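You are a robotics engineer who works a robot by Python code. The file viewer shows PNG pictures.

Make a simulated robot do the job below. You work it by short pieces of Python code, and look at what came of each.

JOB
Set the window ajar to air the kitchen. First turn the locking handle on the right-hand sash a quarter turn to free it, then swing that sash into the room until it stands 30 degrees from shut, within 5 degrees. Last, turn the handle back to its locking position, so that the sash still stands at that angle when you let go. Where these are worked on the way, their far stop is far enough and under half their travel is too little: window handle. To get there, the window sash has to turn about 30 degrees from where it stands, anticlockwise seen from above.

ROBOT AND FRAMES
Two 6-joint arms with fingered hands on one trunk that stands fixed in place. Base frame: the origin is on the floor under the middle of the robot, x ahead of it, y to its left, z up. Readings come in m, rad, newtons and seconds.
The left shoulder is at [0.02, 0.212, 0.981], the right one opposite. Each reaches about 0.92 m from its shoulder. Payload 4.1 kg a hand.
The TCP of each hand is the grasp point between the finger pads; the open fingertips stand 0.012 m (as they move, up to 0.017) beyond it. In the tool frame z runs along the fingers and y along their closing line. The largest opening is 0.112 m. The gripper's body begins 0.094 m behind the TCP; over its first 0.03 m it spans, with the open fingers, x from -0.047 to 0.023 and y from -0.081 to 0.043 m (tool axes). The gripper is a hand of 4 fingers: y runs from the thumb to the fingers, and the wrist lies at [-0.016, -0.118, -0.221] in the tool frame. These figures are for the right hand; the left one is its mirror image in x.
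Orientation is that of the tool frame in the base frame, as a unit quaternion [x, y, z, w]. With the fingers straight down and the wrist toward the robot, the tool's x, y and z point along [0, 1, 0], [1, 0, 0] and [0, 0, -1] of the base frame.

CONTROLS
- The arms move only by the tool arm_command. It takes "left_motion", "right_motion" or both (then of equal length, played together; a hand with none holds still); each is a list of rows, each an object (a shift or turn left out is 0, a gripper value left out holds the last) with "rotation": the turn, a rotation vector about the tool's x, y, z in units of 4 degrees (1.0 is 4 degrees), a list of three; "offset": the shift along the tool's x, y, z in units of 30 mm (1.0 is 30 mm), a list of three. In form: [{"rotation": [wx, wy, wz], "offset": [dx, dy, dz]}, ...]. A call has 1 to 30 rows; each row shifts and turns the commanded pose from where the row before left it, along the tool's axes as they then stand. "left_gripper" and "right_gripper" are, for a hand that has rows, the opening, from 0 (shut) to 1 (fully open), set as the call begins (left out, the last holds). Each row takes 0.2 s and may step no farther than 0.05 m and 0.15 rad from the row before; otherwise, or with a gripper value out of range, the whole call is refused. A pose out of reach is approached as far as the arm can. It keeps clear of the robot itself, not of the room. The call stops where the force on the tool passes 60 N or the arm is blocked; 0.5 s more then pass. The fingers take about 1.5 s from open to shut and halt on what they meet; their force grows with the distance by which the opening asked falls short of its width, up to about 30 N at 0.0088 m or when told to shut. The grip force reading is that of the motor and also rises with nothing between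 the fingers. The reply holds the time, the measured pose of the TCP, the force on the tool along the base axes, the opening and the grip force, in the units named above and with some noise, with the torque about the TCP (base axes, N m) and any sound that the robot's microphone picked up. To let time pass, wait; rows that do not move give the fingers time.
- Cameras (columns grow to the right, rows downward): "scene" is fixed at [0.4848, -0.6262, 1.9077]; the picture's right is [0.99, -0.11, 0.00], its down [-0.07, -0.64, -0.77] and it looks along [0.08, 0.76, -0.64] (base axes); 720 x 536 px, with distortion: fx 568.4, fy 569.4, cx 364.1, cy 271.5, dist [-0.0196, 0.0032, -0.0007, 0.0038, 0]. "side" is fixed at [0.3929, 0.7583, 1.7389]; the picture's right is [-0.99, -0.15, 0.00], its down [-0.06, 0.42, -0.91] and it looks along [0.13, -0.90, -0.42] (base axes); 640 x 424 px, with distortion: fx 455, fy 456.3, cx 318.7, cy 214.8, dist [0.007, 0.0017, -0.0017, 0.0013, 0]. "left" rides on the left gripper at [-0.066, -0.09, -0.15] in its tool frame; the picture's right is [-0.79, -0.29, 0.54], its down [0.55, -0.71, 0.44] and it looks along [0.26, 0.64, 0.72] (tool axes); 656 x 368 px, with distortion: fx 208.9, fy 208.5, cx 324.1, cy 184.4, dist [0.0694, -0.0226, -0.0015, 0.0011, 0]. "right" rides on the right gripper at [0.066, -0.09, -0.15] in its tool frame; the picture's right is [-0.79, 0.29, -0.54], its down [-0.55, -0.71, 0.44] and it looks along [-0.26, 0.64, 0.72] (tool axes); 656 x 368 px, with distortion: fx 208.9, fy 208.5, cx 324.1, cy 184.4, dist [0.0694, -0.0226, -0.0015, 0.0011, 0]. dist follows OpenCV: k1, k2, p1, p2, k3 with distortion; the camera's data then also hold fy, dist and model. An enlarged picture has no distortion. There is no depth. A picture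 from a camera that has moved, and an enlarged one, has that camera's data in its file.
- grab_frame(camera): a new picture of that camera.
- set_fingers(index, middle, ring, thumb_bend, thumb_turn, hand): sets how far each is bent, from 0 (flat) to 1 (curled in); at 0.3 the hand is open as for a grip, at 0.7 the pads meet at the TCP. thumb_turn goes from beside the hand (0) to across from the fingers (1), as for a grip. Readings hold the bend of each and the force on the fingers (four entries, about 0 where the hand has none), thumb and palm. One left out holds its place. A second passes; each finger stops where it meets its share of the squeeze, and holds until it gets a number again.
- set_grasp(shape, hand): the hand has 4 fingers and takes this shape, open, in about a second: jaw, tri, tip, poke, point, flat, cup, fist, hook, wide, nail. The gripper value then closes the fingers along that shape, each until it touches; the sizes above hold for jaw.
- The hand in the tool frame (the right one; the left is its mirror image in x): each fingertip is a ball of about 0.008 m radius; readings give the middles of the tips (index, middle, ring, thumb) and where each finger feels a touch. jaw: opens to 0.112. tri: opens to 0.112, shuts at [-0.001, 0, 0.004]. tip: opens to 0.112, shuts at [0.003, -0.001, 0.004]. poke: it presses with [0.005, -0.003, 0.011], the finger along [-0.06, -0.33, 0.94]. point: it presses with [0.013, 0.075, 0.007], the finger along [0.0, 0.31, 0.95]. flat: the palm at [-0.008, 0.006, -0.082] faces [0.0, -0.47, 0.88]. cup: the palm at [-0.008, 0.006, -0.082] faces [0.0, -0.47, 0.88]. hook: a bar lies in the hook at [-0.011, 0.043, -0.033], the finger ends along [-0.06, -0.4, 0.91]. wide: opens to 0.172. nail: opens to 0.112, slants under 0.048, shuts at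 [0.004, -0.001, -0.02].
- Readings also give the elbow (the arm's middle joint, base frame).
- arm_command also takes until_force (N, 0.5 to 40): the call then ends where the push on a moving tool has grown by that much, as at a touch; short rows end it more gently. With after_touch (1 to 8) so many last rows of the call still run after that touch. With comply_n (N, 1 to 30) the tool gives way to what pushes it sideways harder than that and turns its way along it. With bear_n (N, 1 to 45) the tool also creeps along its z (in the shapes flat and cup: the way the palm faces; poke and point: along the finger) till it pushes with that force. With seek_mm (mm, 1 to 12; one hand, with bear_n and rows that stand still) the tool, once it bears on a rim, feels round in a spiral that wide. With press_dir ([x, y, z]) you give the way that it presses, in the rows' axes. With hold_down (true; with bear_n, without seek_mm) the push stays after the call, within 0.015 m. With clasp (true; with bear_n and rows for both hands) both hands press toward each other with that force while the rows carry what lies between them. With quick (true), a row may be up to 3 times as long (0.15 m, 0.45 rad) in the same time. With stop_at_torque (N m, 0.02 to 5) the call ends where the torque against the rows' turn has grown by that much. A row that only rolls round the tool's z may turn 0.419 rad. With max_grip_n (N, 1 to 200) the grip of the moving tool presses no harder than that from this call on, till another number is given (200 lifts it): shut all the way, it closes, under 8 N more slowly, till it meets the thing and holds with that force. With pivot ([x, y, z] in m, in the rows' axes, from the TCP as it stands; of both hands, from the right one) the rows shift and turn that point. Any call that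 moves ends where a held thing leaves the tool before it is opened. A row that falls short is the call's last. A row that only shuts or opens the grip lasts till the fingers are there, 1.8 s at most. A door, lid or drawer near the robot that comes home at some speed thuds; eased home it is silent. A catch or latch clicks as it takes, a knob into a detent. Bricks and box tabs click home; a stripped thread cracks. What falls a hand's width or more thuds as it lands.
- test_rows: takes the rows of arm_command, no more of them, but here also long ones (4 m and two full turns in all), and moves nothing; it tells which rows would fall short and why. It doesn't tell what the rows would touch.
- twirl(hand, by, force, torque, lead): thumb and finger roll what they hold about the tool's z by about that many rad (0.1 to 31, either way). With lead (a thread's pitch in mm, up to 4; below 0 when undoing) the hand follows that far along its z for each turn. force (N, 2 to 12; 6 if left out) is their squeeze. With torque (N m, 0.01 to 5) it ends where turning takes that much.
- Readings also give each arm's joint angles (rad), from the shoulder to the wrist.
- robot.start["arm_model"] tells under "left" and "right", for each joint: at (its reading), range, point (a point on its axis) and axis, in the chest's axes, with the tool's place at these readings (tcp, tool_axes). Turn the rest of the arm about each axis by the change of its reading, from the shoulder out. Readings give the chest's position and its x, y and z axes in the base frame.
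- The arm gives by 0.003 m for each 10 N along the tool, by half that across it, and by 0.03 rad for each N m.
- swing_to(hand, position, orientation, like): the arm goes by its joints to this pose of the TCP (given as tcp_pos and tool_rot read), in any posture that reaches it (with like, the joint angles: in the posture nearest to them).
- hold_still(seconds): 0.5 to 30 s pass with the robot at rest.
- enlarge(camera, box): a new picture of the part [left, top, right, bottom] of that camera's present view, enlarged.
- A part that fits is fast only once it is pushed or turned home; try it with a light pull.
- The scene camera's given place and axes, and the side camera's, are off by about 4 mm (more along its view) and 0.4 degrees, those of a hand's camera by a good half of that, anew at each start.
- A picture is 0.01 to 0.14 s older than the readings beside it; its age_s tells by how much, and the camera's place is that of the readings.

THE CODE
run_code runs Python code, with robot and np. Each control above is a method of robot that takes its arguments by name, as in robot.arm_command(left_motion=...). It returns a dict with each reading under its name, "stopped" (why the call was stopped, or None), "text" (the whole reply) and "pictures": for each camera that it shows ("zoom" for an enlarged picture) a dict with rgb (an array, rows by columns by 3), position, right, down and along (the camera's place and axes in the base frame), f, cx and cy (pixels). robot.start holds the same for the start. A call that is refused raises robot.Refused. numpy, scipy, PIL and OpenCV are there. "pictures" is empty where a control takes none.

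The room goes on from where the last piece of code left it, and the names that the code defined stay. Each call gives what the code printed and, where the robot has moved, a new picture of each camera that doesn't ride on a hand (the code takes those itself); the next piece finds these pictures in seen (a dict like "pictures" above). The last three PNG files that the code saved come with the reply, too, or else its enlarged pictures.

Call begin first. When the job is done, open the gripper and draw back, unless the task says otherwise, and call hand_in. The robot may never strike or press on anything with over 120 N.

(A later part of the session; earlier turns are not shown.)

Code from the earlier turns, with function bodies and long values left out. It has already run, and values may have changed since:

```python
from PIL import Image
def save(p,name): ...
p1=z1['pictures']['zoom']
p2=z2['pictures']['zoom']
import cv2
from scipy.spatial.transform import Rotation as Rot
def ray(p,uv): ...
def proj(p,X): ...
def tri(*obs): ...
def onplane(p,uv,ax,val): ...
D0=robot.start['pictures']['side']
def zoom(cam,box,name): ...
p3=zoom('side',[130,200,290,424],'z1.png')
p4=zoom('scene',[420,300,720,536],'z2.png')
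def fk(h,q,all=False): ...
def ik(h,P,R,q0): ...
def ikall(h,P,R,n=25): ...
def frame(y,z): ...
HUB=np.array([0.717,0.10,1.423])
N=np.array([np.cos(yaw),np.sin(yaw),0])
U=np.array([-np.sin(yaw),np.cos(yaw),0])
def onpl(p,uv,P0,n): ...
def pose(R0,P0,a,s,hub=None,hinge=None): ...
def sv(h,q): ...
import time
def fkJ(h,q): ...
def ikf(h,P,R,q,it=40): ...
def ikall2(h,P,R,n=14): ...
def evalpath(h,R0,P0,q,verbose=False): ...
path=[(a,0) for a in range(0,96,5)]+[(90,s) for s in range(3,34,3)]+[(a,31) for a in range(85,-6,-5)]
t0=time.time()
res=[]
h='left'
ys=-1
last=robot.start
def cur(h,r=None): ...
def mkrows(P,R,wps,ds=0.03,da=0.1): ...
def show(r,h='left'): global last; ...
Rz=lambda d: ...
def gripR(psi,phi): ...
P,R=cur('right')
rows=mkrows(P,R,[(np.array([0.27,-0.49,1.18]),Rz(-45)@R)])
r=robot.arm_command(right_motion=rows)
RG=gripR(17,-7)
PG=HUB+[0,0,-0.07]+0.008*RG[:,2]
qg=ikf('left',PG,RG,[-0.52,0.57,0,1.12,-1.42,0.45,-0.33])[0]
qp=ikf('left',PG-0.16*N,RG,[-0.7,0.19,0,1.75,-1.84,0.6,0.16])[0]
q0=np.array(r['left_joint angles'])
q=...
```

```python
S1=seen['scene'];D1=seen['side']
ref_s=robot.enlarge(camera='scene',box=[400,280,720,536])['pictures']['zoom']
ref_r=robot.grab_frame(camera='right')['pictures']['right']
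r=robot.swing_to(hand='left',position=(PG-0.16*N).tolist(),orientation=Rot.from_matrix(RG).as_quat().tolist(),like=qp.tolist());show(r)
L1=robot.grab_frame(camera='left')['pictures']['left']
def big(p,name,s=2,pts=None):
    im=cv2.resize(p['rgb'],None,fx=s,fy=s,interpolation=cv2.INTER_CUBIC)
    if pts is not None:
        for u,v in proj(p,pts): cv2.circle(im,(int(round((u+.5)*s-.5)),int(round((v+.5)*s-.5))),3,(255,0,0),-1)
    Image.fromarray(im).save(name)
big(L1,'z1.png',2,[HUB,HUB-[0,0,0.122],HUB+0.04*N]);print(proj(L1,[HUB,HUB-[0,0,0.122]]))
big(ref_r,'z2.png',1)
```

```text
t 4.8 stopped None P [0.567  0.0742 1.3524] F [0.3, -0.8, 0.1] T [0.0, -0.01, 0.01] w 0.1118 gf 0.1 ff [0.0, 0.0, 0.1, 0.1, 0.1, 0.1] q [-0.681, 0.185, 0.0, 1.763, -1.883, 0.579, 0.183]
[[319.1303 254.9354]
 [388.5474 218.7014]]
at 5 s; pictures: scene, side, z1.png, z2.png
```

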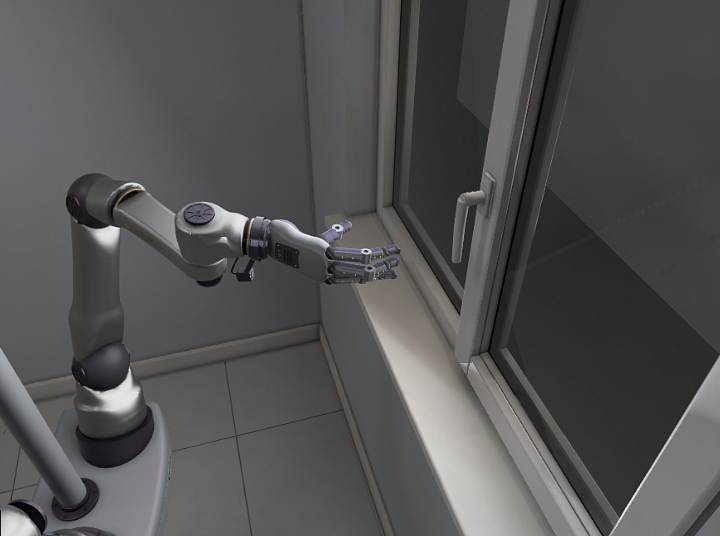

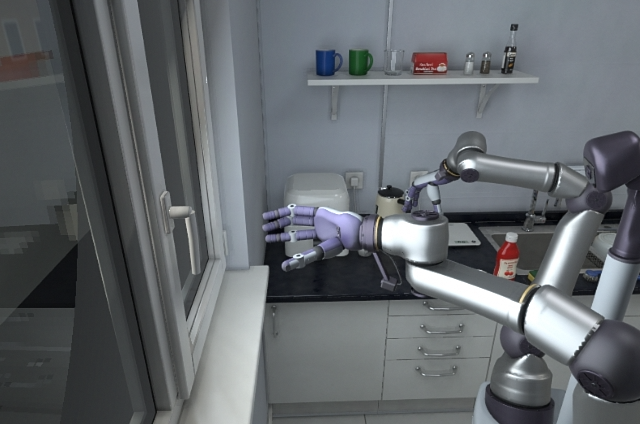

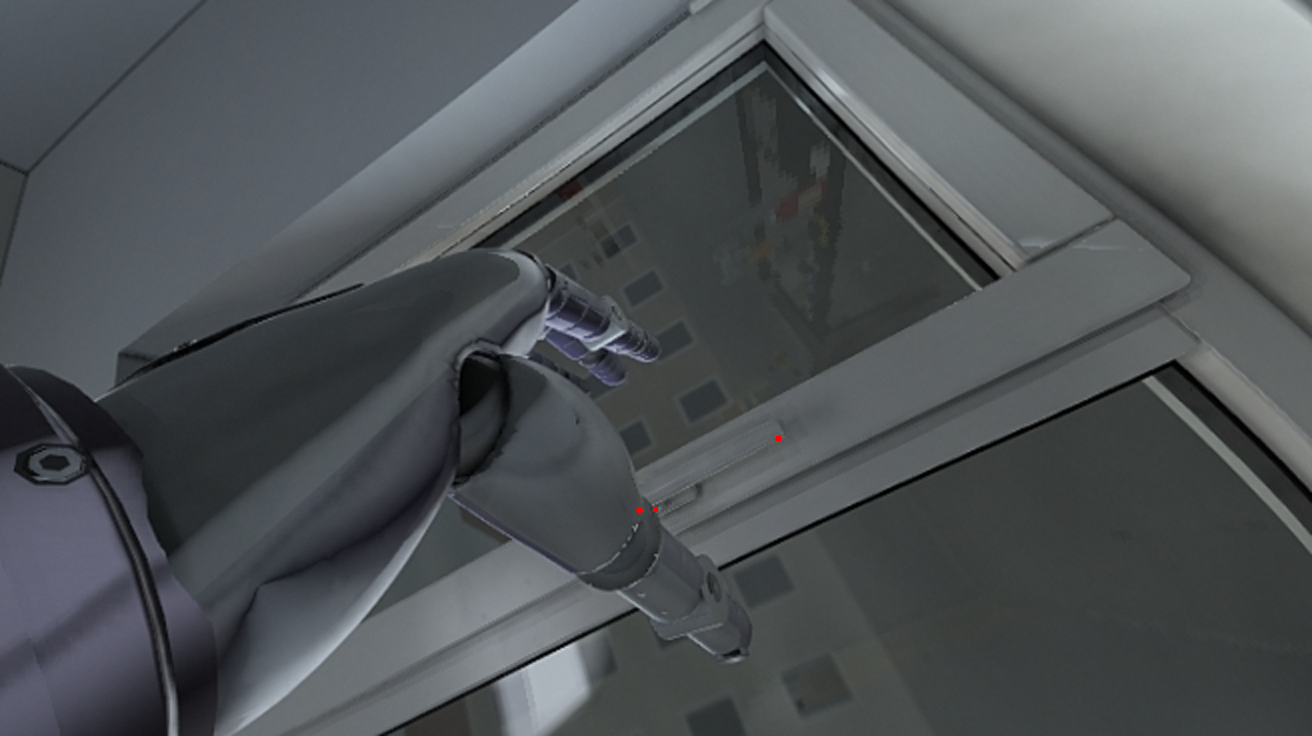

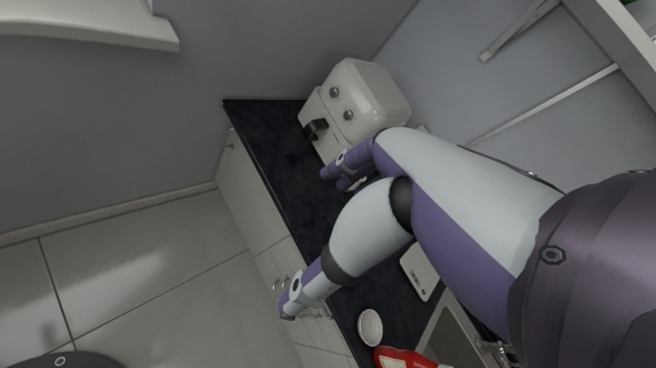

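```python
def go(P,R,h='left',ds=0.03,da=0.1,**kw):
    Pc,Rc=cur(h)
    rows=mkrows(Pc,Rc,[(P,R)],ds,da)
    r=robot.arm_command(**{h+'_motion':rows},**kw);show(r,h);return r
def zoomat(cam,X,half,name=None,pts=None):
    p=robot.grab_frame(camera=cam)['pictures'][cam];u,v=proj(p,X)[0];H,W=p['rgb'].shape[:2]
    hw=half*W/H
    z=robot.enlarge(camera=cam,box=[int(max(0,u-hw)),int(max(0,v-half)),int(min(W,u+hw)),int(min(H,v+half))])['pictures']['zoom']
    if name: big(z,name,2 if cam in('left','right') else 1,pts)
    return z
go(PG-0.13*N+[0,0,0.13],RG);robot.hold_still(seconds=0.5)
A1=zoomat('left',HUB-[0,0,0.05],40,'z1.png');L2=robot.grab_frame(camera='left')['pictures']['left']
go(PG-0.13*N+[0,0,0.13]-0.11*U,RG);robot.hold_still(seconds=0.5)
A2=zoomat('left',HUB-[0,0,0.05],40,'z2.png');L3=robot.grab_frame(camera='left')['pictures']['left']
big(L3,'z3.png',2)
for A in (A1,A2): print(A['position'],proj(A,[HUB,HUB-[0,0,0.122],HUB+0.04*N])*2)
```

```text
t 6.3 stopped None P [0.5948 0.0821 1.4829] F [-0.3, 0.5, 0.1] T [-0.04, 0.0, 0.02] w 0.1118 gf 0.1 ff [0.0, 0.0, 0.1, 0.0, 0.1, 0.0] q [-0.812, 0.435, 0.0, 0.939, -1.133, 0.764, -0.73]
t 7.9 stopped None P [0.6076 0.007  1.4794] F [0.1, -0.3, -0.5] T [0.02, 0.0, -0.02] w 0.1118 gf 0.1 ff [0.0, 0.0, 0.0, 0.0, 0.0, 0.0] q [-0.892, 0.714, 0.0, 0.506, -1.058, 0.899, -0.869]
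[0.414  0.0878 1.4339] [[ 355.4649  545.4686]
 [1169.4132  123.7542]
 [ 365.6275  579.9124]]
[0.4271 0.0158 1.4307] [[ 301.5001  538.2308]
 [1254.3428  107.7808]
 [ 279.1482  514.1713]]
at 8 s; pictures: scene, side, z1.png, z2.png, z3.png
```

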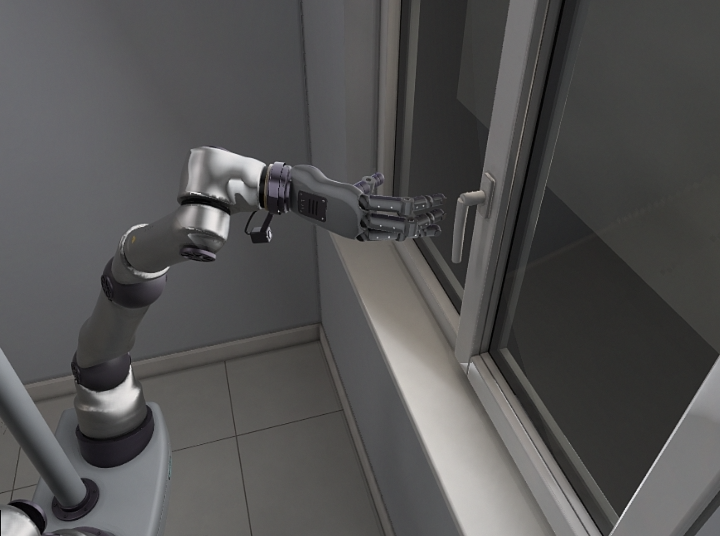

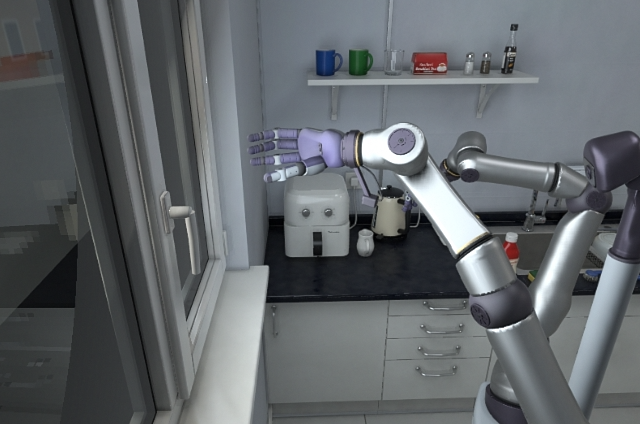

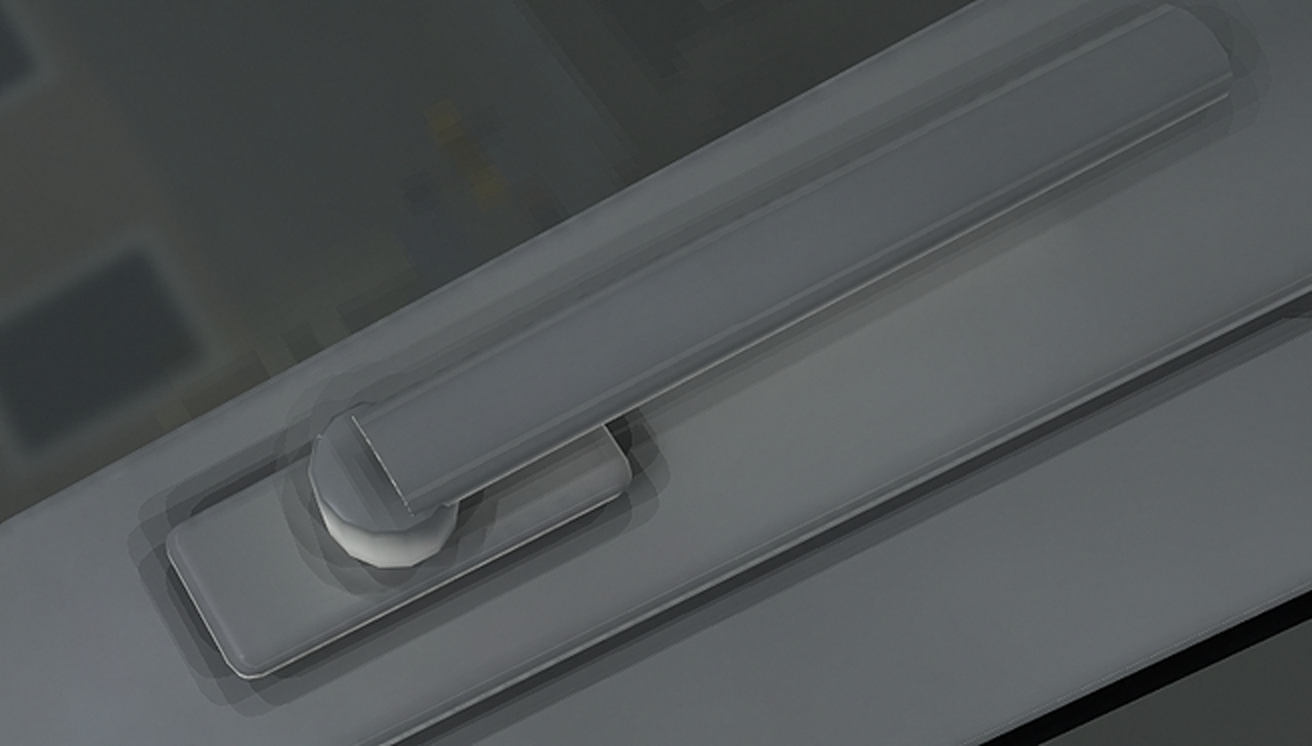

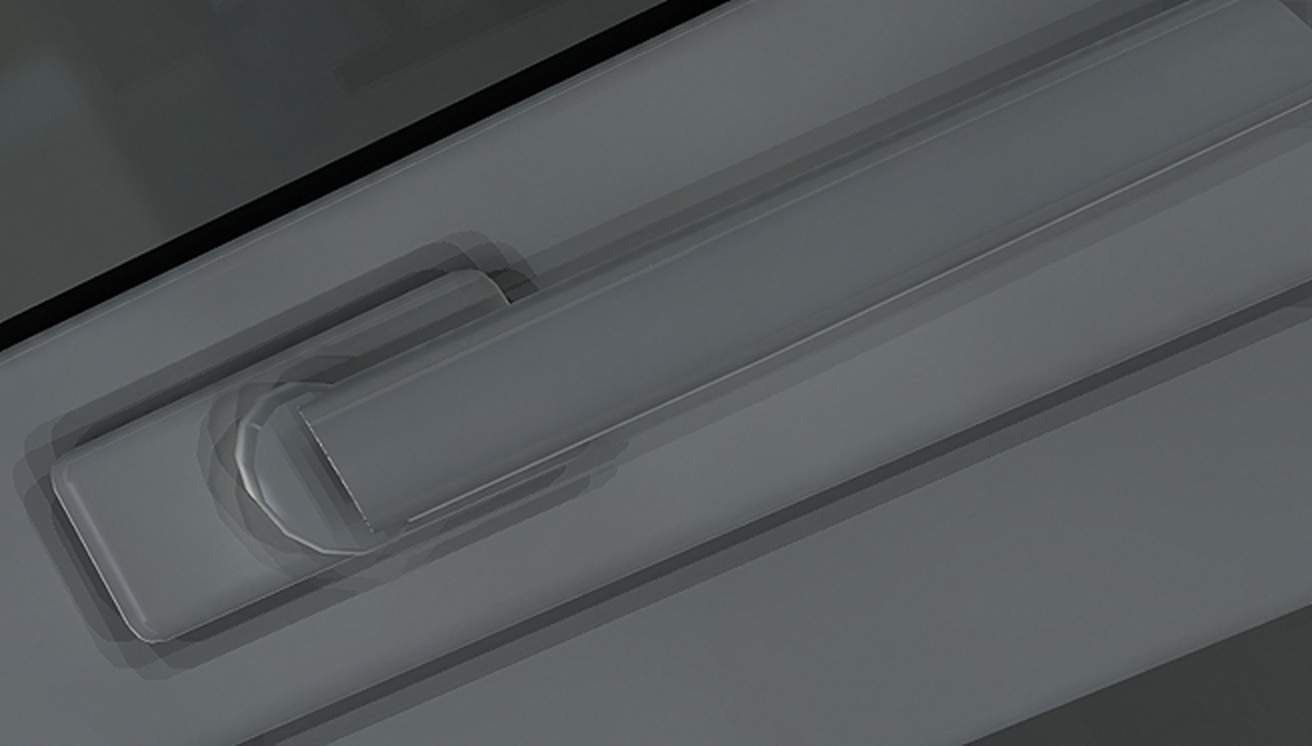

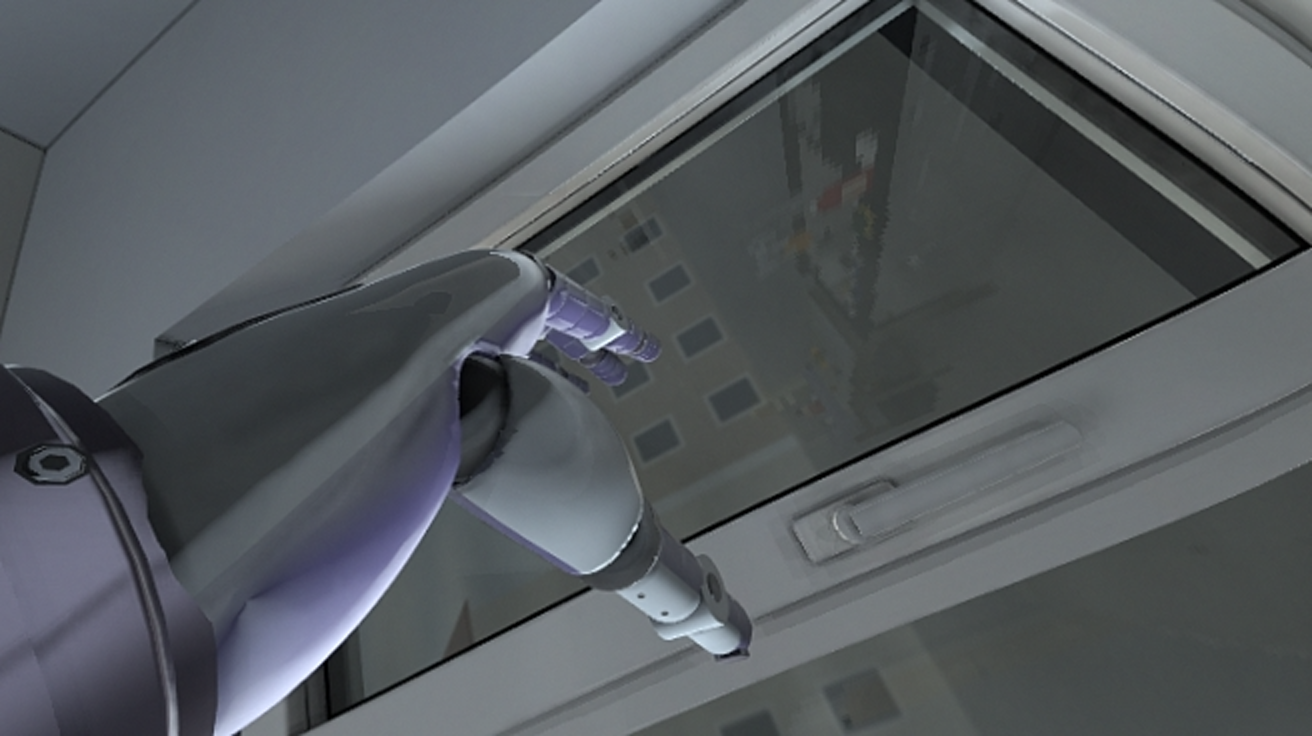

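```python
print(last['text'])
h2=lambda u,v:((u+.5)/2-.5,(v+.5)/2-.5)
print('lever top center',tri((A1,h2(383,467)),(A2,h2(335,470))))
print('lever top c1',tri((A1,h2(354,417)),(A2,h2(299,408))),'c2',tri((A1,h2(413,515)),(A2,h2(373,531))))
print('plate top c1',tri((A1,h2(166,542)),(A2,h2(52,470))),'c2',tri((A1,h2(243,679)),(A2,h2(150,642))))
print('all hub',tri((A1,h2(380,470)),(A2,h2(322,470)),(p1,(287,200)),(p2,(322,148))))
print('A1+scene',tri((A1,h2(380,470)),(p1,(287,200))),'A1+side',tri((A1,h2(380,470)),(p2,(322,148))))
print('lever end',tri((A1,h2(1200,50)),(p1,(262,463))),tri((A1,h2(1200,50)),(p2,(342,360))))
r=robot.hold_still(seconds=0.5);show(r)
P,R=cur('left');tips=P+np.array(r['left_fingertips'])@R.T;print(tips)
zs=zoomat('scene',tips.mean(0),45,'z1.png',tips);zd=zoomat('side',tips.mean(0),40,'z2.png',tips)
print(proj(zs,tips),proj(zd,tips))
```

```text
t: 7.9
left_tcp_pos: [0.6076, 0.007, 1.4794]
left_tool_rot: [0.727, 0.178, 0.645, -0.153]
left_force: [0.1, -0.3, -0.5]
left_ft_torque: [0.02, 0.0, -0.02]
left_grip_width: 0.1118
left_gripper_force: 0.1
left_shape: jaw
left_bend: [0.3, 0.3, 0.3, 0.3, 0.97]
left_finger forces: [0.0, 0.0, 0.0, 0.0, 0.0, 0.0]
left_fingertips: [[-0.0123, 0.0629, 0.0041], [0.0113, 0.0645, 0.0039], [0.0342, 0.0642, -0.0004], [-0.0007, -0.0643, 0.0025]]
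left_joint angles: [-0.892, 0.714, 0.0, 0.506, -1.058, 0.899, -0.869]
left_elbow: [0.1905, 0.102, 1.2963]
left hand out of reach, approached as far as the arm can: row 3 (row 3: the arm is stretched; short by 0.01 m and 0.0 rad)
right_tcp_pos: [0.2676, -0.4905, 1.181]
right_tool_rot: [0.924, 0.382, 0.0, -0.001]
right_force: [-0.2, -0.1, 0.1]
right_ft_torque: [0.0, 0.02, 0.0]
right_grip_width: 0.1117
right_gripper_force: 0.1
right_shape: jaw
right_bend: [0.3, 0.3, 0.3, 0.3, 0.97]
right_finger forces: [0.0, 0.0, 0.0, 0.0, 0.1, 0.1]
right_fingertips: [[0.0119, 0.0636, 0.0038], [-0.0107, 0.0638, 0.0035], [-0.0339, 0.0637, 0.0], [0.0, -0.0647, 0.0015]]
right_joint angles: [0.042, -0.408, 0.0, 1.868, -0.787, 1.18, 0.778]
right_elbow: [-0.0945, -0.3282, 1.319]
left joints allow a turn about the tool's z of: [0.0, 0.0]
chest position: [0.0007, -0.0002, 0.98]
chest axes: [[1.0, 0.0, 0.0], [0.0, 1.0, 0.0], [0.0, 0.0, 1.0]]
lever top center (array([0.7076, 0.0917, 1.415 ]), [0.0005, 0.0005])
lever top c1 (array([0.7085, 0.0836, 1.4148]), [0.0005, 0.0005]) c2 (array([0.7061, 0.0994, 1.4149]), [0.0004, 0.0004])
plate top c1 (array([0.7485, 0.0867, 1.4484]), [0.0003, 0.0003]) c2 (array([0.7414, 0.1112, 1.448 ]), [0.0001, 0.0001])
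all hub (array([0.7139, 0.0947, 1.4192]), [0.0053, 0.0033, 0.0098, 0.0021])
A1+scene (array([0.7153, 0.096 , 1.4209]), [0.0075, 0.0075]) A1+side (array([0.7137, 0.0916, 1.4156]), [0.0009, 0.0009])
lever end (array([0.7173, 0.096 , 1.2974]), [0.0054, 0.0054]) (array([0.7168, 0.0924, 1.2945]), [0.0019, 0.0019])
t 8.9 stopped None P [0.6077 0.0072 1.4794] F [-0.9, 0.3, -1.3] T [0.0, -0.01, -0.03] w 0.1118 gf 0.1 ff [0.1, 0.0, 0.1, 0.0, 0.1, 0.0] q [-0.892, 0.712, 0.0, 0.508, -1.058, 0.897, -0.867]
[[ 0.6387 -0.0477  1.4671]
 [ 0.6418 -0.0477  1.4906]
 [ 0.6402 -0.048   1.5139]
 [ 0.5805  0.0655  1.4779]]
[[439.1306 421.095 ]
 [461.9165 331.9123]
 [464.2784 241.6674]
 [108.3965 119.2506]] [[310.3838 244.8893]
 [298.3324 181.7062]
 [298.7065 118.0669]
 [388.7817 331.6313]]
at 9 s; pictures: scene, side, z1.png, z2.png
```

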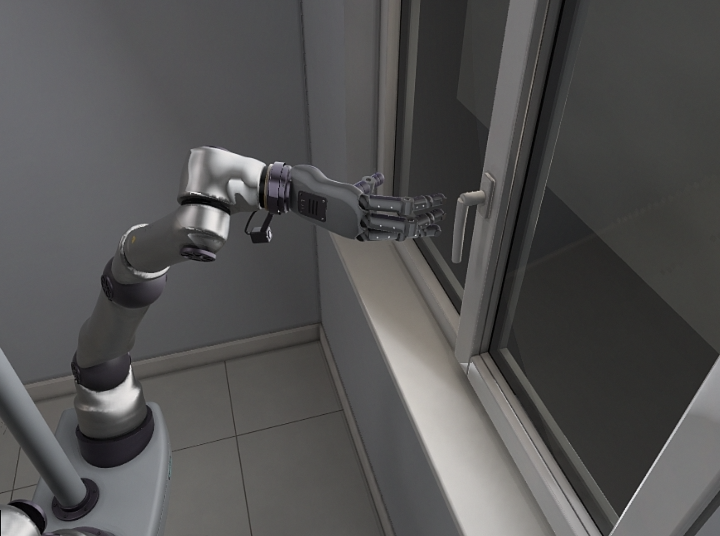

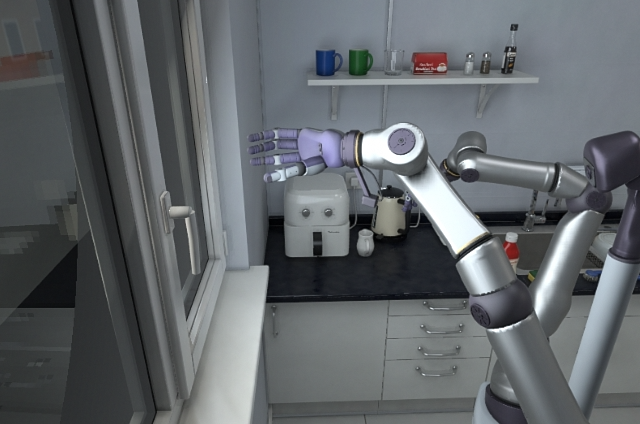

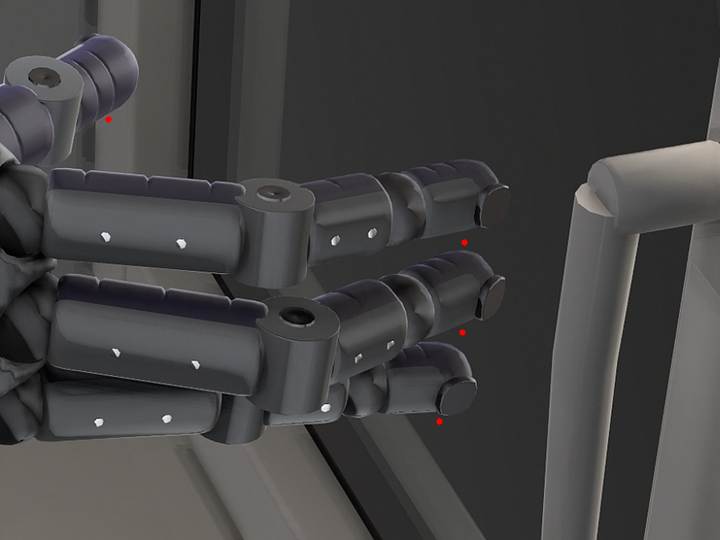

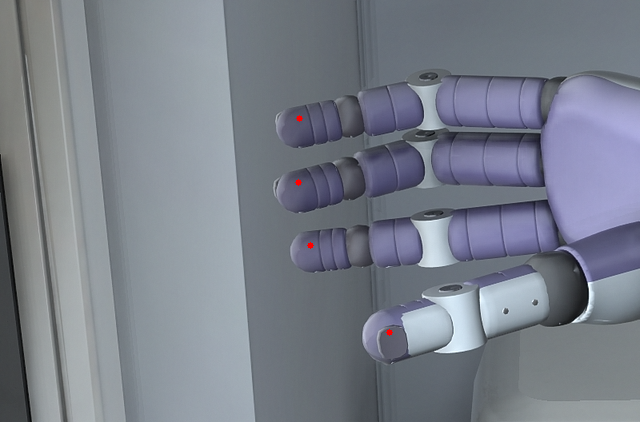

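```python
def fitrot(p,X,uv):
    a=np.array([ray(p,u)[1] for u in uv]);b=np.array(X)-p['position'];b/=np.linalg.norm(b,axis=1)[:,None]
    m1=a.mean(0);m1/=np.linalg.norm(m1);m2=b.mean(0);m2/=np.linalg.norm(m2)
    return Rot.from_rotvec(np.cross(m1,m2)).as_matrix()
CS=fitrot(zs,tips,[(441,373),(464,283),(466,192),(107,68)])
CD=fitrot(zd,tips,[(312,251),(298,190),(299,126),(388,335)])
print(np.degrees(Rot.from_matrix(CS).as_rotvec()),np.degrees(Rot.from_matrix(CD).as_rotvec()))
def cal(p):
    p=dict(p);C=CS if p['position'][1]<0 else CD
    for k in('right','down','along'):p[k]=C@p[k]
    return p
c1,c2,c3,c4=map(cal,(p1,p2,p3,p4))
print('hub end',tri((c1,(287,200)),(c2,(322,148))),tri((A1,h2(380,470)),(A2,h2(322,470)),(c1,(287,200)),(c2,(322,148))))
print('hub base',tri((c1,(371,195)),(c2,(252,148))))
print('lever end',tri((c1,(262,463)),(c2,(342,360)),(A1,h2(1200,50))))
print('lever mid',tri((c1,(277,330)),(c2,(334,250))))
F0,e=tri((c4,(127,170)),(c3,(291,333)));print('joint',F0,e)
z=F0[2]
a,b=onplane(c4,(127,170),2,z),onplane(c4,(330,540),2,z);print(a,b,np.degrees(np.arctan2(b[0]-a[0],a[1]-b[1])))
a,b=onplane(c3,(277,374),2,z),onplane(c3,(349,128),2,z);print(a,b,np.degrees(np.arctan2(b[0]-a[0],a[1]-b[1])))
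print('L1 corners',tri((L1,h2(1114,218)),(c4,(127,170)),(c3,(291,333))))
print('hinge low top end',tri((L1,h2(690,8)),(c2,(441,213))))
print('hinge stile outer',onpl(c4,(620,537),F0,N),onpl(c4,(719,400),F0,N))
for off in (0,-0.005,-0.01): print('hinge',off,onpl(c2,(441,213),F0+off*N,N))
```

```text
[-0.8023  0.1622 -0.0374] [-0.1439 -0.0405 -0.0072]
hub end (array([0.7138, 0.0904, 1.4183]), [0.0, 0.0]) (array([0.7138, 0.0919, 1.4168]), [0.0021, 0.0008, 0.0007, 0.0021])
hub base (array([0.7476, 0.0934, 1.4169]), [0.001, 0.001])
lever end (array([0.7178, 0.0902, 1.2937]), [0.0022, 0.0035, 0.0033])
lever mid (array([0.7159, 0.0872, 1.3606]), [0.0002, 0.0002])
joint [0.7651 0.0641 1.0164] [0.0005, 0.0005]
[0.7646 0.0639 1.0164] [ 0.8246 -0.2639  1.0164] 10.358586307258008
[0.7572 0.1228 1.0164] [ 0.8479 -0.3729  1.0164] 10.369400821848288
L1 corners (array([0.7651, 0.0676, 1.0167]), [0.0043, 0.0031, 0.0024])
hinge low top end (array([ 0.8441, -0.3819,  1.1363]), [0.0022, 0.0022])
hinge stile outer [ 0.8492 -0.3939  1.3038] [ 0.8485 -0.3904  1.42  ]
hinge 0 [ 0.8503 -0.4001  1.1292]
hinge -0.005 [ 0.8408 -0.376   1.1418]
hinge -0.01 [ 0.8313 -0.352   1.1545]
at 9 s; pictures: none, as the robot has not moved
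```

```python
yaw=np.radians(10.37)
N=np.array([np.cos(yaw),np.sin(yaw),0]);U=np.array([-np.sin(yaw),np.cos(yaw),0])
HUB=np.array([0.7155,0.0921,1.4163]);HINGE=np.array([0.844,-0.385,0])
def show(r,h='left'):
    global last
    last=r
    print('t',r['t'],'stopped',r['stopped'],'P',np.array(r[h+'_tcp_pos']),'F',r[h+'_force'],'T',r[h+'_ft_torque'],'w',r[h+'_grip_width'],'gf',r[h+'_gripper_force'],'ff',r[h+'_finger forces'],'q',r[h+'_joint angles'])
    for l in r['text'].split('\n'):
        if not l.startswith(('t:','left_','right_','chest')): print('  >>',l)
RG=gripR(16,-6);PG=HUB+[0,0,-0.078]+0.008*RG[:,2]
qg=ikf('left',PG,RG,[-0.52,0.57,0,1.12,-1.42,0.45,-0.33])[0]
print(qg,evalpath('left',RG,PG,qg))
go(PG-0.12*RG[:,2],RG,left_gripper=0.55)
go(PG-0.06*RG[:,2],RG,ds=0.015)
print(PG-0.06*RG[:,2]-cur('left')[0],np.degrees(Rot.from_matrix(cur('left')[1].T@RG).as_rotvec()))
print(last['left_fingertips'])
P,R=cur('left')
wps=[(PG,RG)]+[pose(RG,PG,a,0) for a in range(10,91,10)]+[pose(RG,PG,90,s) for s in range(4,33,4)]+[pose(RG,PG,a,32) for a in range(80,-1,-10)]
rows=mkrows(P,R,wps,1,1);print(len(rows));print(robot.test_rows(left_motion=rows)['text'])
zoomat('scene',PG-0.02*N,70,'z1.png');zoomat('side',PG-0.02*N,60,'z2.png');zoomat('left',PG,90,'z3.png')
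```

```text
[-0.451   0.5213  0.      1.2762 -1.8162  0.3089  0.0175] (np.float64(0.0017602611945933284), np.float64(4.434007125155398e-15), np.float64(0.29676242747797854), np.float64(0.40533547234919237))
t 10.6 stopped None P [0.6183 0.0429 1.349 ] F [0.3, -0.4, -0.2] T [-0.03, -0.01, 0.02] w 0.0613 gf 0.1 ff [0.1, 0.1, 0.1, 0.0, 0.0, 0.0] q [-0.642, 0.335, 0.0, 1.599, -1.93, 0.522, 0.202]
  >> left joints allow a turn about the tool's z of: [0.0, 0.0]
t 11.7 stopped None P [0.6683 0.0705 1.3457] F [-0.6, 0.1, 0.2] T [-0.03, 0.01, -0.04] w 0.0618 gf 0.1 ff [0.0, 0.0, 0.0, 0.1, 0.1, 0.1] q [-0.546, 0.412, 0.0, 1.457, -1.895, 0.424, 0.124]
  >> left joints allow a turn about the tool's z of: [0.0, 0.0]
[ 0.0009 -0.0014 -0.002 ] [-0.4269 -0.1139 -0.4412]
[[-0.0104, 0.0374, 0.0045], [0.0109, 0.0399, 0.0033], [0.0322, 0.0385, -0.0006], [0.0007, -0.04, 0.0042]]
27
every row is in reach
left fingertips at the last pose, as now bent (base frame): [[0.52, -0.059, 1.328], [0.522, -0.058, 1.349], [0.521, -0.059, 1.37], [0.454, -0.017, 1.338]]
at 12 s; pictures: scene, side, z1.png, z2.png, z3.png
```

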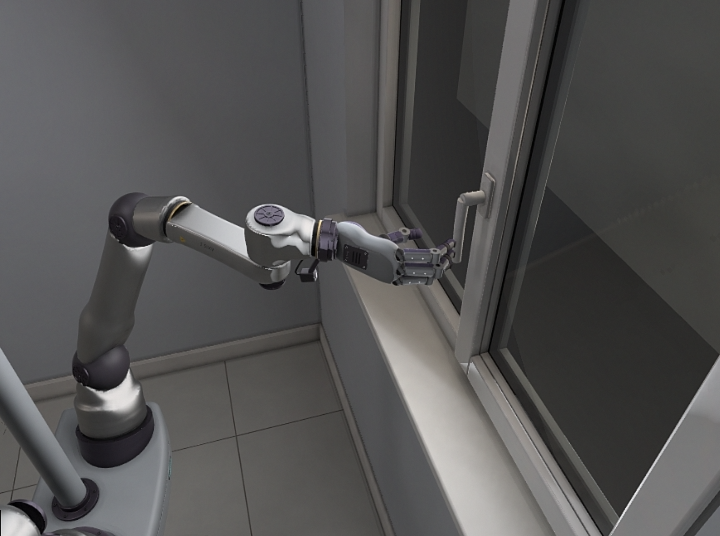

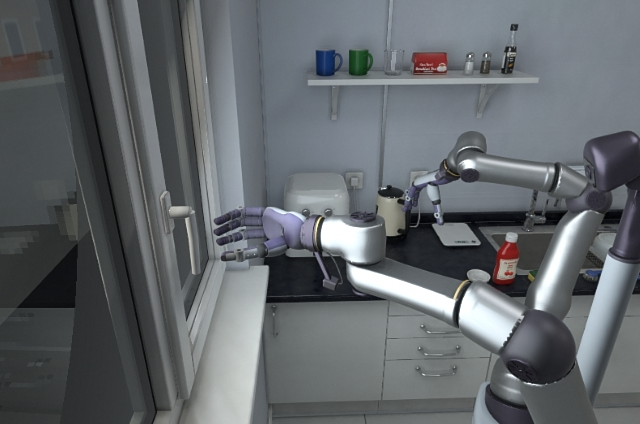

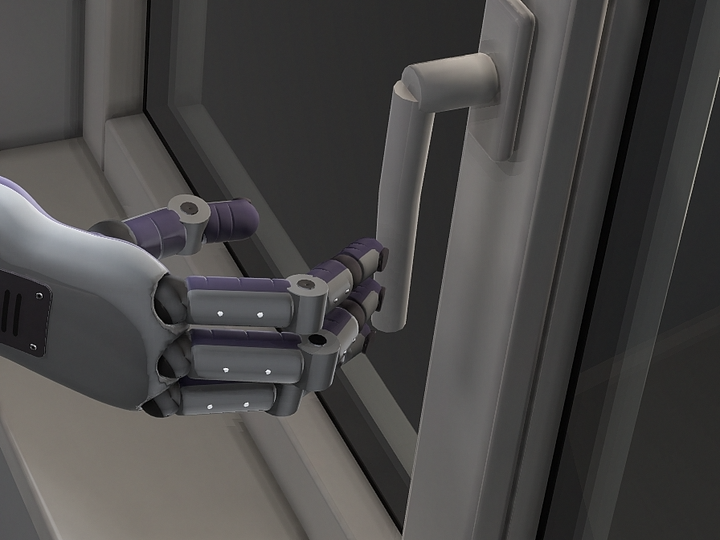

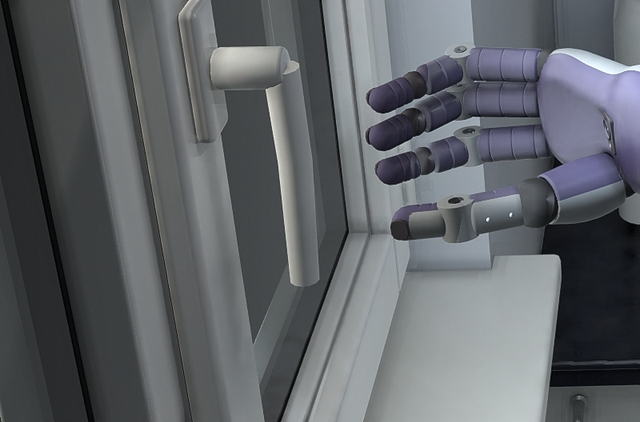

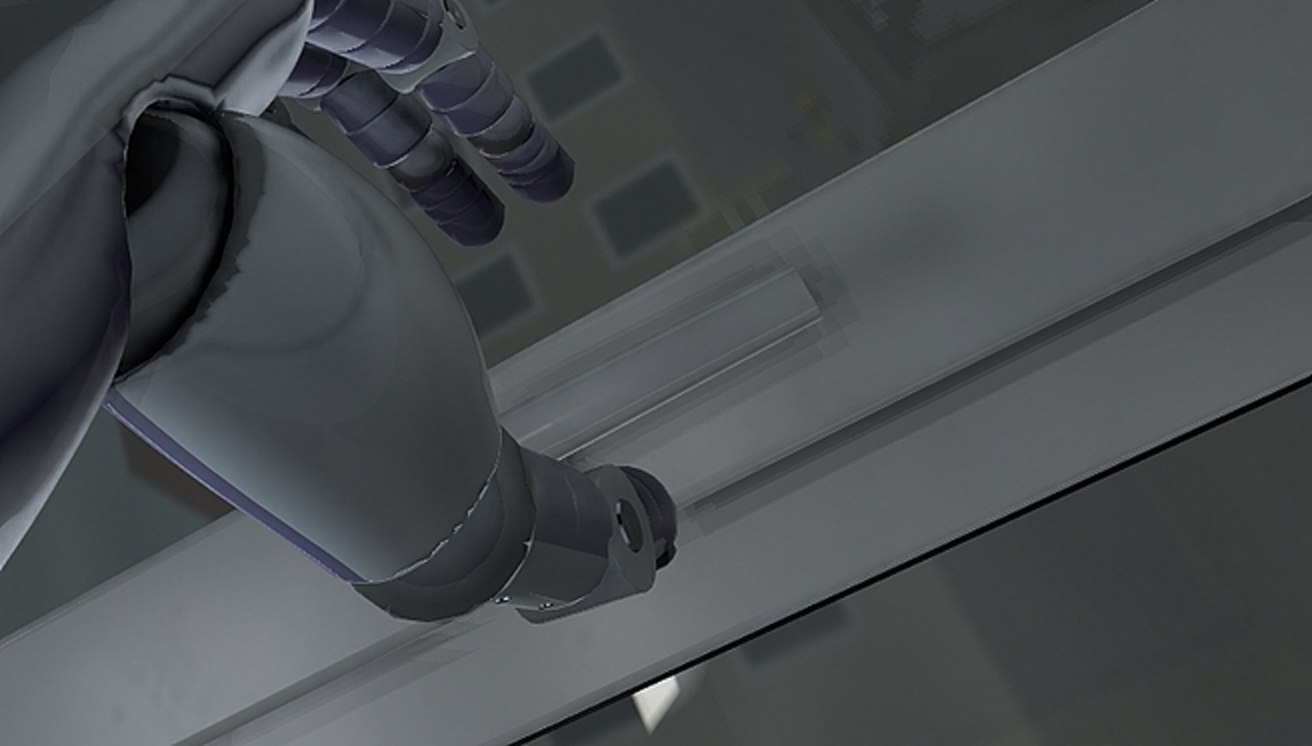

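```python
for psi,phi in ((17,-8),(18,-9),(19,-9),(20,-10)):
    R_=gripR(psi,phi);P_=HUB+[0,0,-0.075]+0.008*R_[:,2]
    q_=ikf('left',P_,R_,[-0.52,0.57,0,1.12,-1.42,0.45,-0.33])[0];print(psi,phi,np.round(evalpath('left',R_,P_,q_),3))
RG=gripR(18.5,-9);PG=HUB+[0,0,-0.075]+0.008*RG[:,2]
go(PG-0.045*RG[:,2],RG,ds=0.01,da=0.03,left_gripper=0.45)
P,R=cur('left')
wps=[(PG,RG)]+[pose(RG,PG,a,0) for a in range(10,91,10)]+[pose(RG,PG,90,s) for s in range(4,33,4)]+[pose(RG,PG,a,32) for a in range(80,-1,-10)]
t=robot.test_rows(left_motion=mkrows(P,R,wps,1,1))['text'];print(t)
if t.startswith('every row'):
    go(PG,RG,ds=0.005,until_force=5)
    print(PG-cur('left')[0],np.degrees(Rot.from_matrix(cur('left')[1].T@RG).as_rotvec()))
zoomat('scene',PG,60,'z1.png');zoomat('side',PG,50,'z2.png');zoomat('left',PG,90,'z3.png')
```

```text
17 -8 [0.    0.024 0.351 0.253]
18 -9 [0.    0.026 0.402 0.237]
19 -9 [0.    0.019 0.441 0.266]
20 -10 [0.    0.022 0.443 0.251]
t 12.8 stopped None P [0.6819 0.0736 1.3471] F [-0.2, 0.3, 0.9] T [0.01, 0.01, 0.05] w 0.05 gf 0.1 ff [0.0, 0.0, 0.0, 0.0, 0.0, 0.0] q [-0.567, 0.473, 0.0, 1.337, -1.674, 0.464, -0.054]
  >> left joints allow a turn about the tool's z of: [0.0, 0.0]
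every row is in reach
left fingertips at the last pose, as now bent (base frame): [[0.517, -0.055, 1.331], [0.519, -0.052, 1.351], [0.519, -0.053, 1.371], [0.46, -0.023, 1.34]]
t 15.3 stopped None P [0.7246 0.0966 1.3398] F [-0.1, -1.2, 0.2] T [0.01, 0.02, 0.02] w 0.0501 gf 0.1 ff [0.1, 0.0, 0.0, 0.0, 0.0, 0.0] q [-0.499, 0.555, 0.0, 1.192, -1.557, 0.394, -0.197]
  >> left joints allow a turn about the tool's z of: [0.0, 0.0]
[-0.0022 -0.0007  0.0002] [ 0.1433 -0.0684  0.2024]
at 15 s; pictures: scene, side, z1.png, z2.png, z3.png
```

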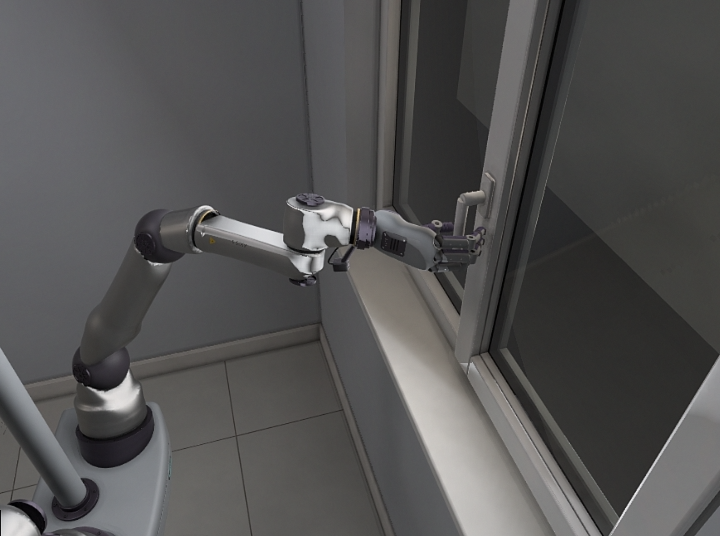

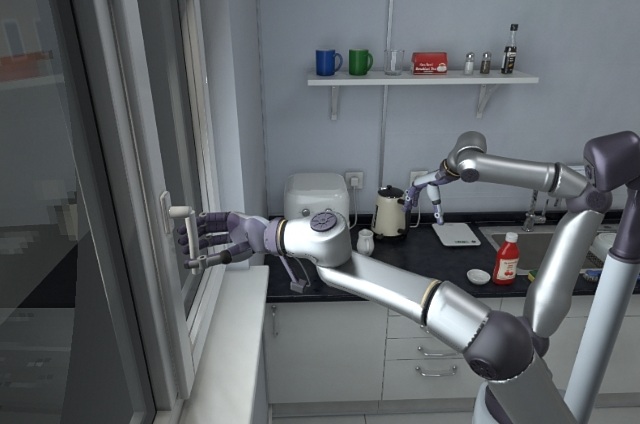

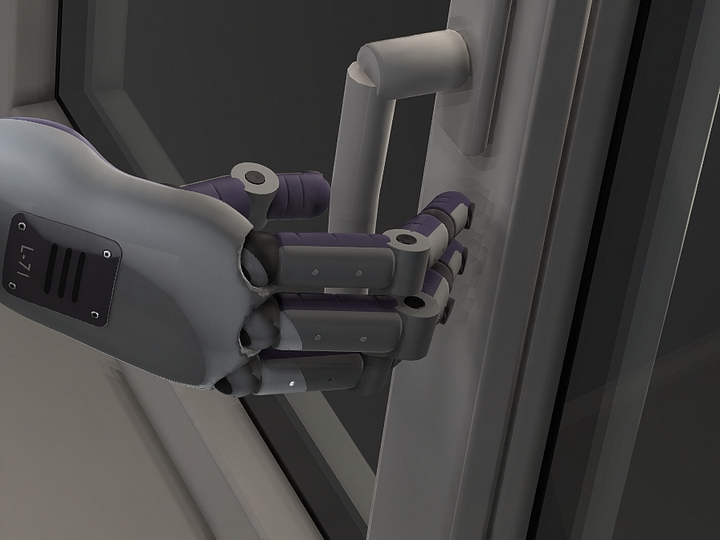

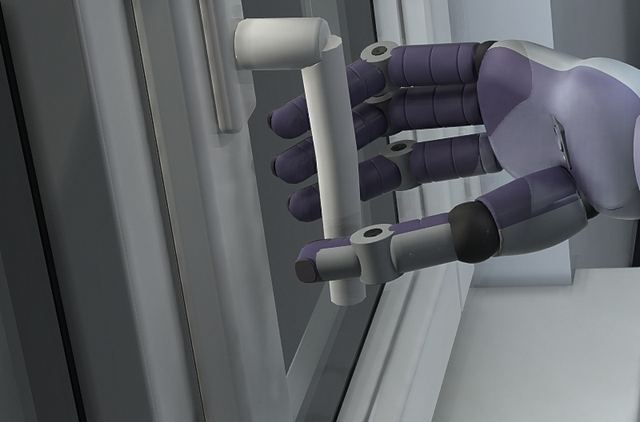

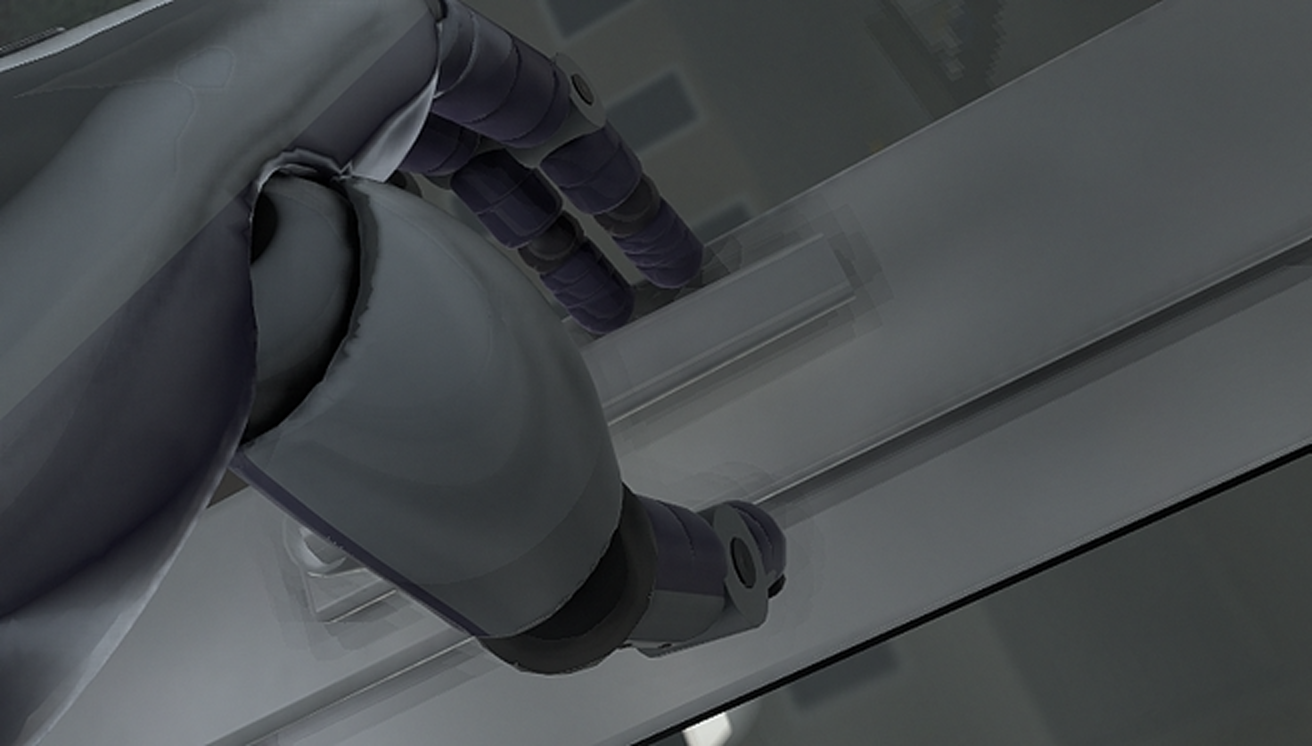

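```python
Pfree,Rfree=cur('left')
still=[{'rotation':[0,0,0],'offset':[0,0,0]}]
r=robot.arm_command(left_motion=still*8,left_gripper=0.0,max_grip_n=12);show(r)
print(r['text'].split('right_tcp')[0])
zoomat('scene',PG,60,'z1.png');zoomat('side',PG,50,'z2.png');zoomat('left',PG,90,'z3.png')
```

```text
t 18.8 stopped None P [0.7262 0.0969 1.3398] F [4.4, -0.7, 0.7] T [-0.03, 0.03, 0.02] w 0.0037 gf 11.7 ff [7.9, 2.7, 0.5, 0.1, 10.1, 0.0] q [-0.497, 0.559, 0.0, 1.187, -1.555, 0.393, -0.199]
  >> left joints allow a turn about the tool's z of: [0.0, 0.0]
t: 18.8
left_tcp_pos: [0.7262, 0.0969, 1.3398]
left_tool_rot: [0.737, 0.19, 0.629, -0.16]
left_force: [4.4, -0.7, 0.7]
left_mean force: [1.72, -0.06, 0.24]
left_ft_torque: [-0.03, 0.03, 0.02]
left_grip_width: 0.0037
left_gripper_force: 11.7
left_shape: jaw
left_bend: [0.68, 0.71, 0.7, 0.72, 1.0]
left_finger forces: [7.9, 2.7, 0.5, 0.1, 10.1, 0.0]
left_fingertips: [[-0.0065, 0.0112, 0.0037], [0.0114, 0.0056, 0.0046], [0.0293, 0.0088, -0.0007], [-0.0003, -0.0073, 0.0018]]
left_touch: [[-0.0087, 0.0104, -0.0075], [0.0098, 0.0095, -0.0078], [0.029, 0.0089, -0.0126], [-0.0012, -0.0051, -0.0081]]
left_joint angles: [-0.497, 0.559, 0.0, 1.187, -1.555, 0.393, -0.199]
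left_elbow: [0.2191, 0.2134, 1.3009]
at 19 s; pictures: scene, side, z1.png, z2.png, z3.png
```

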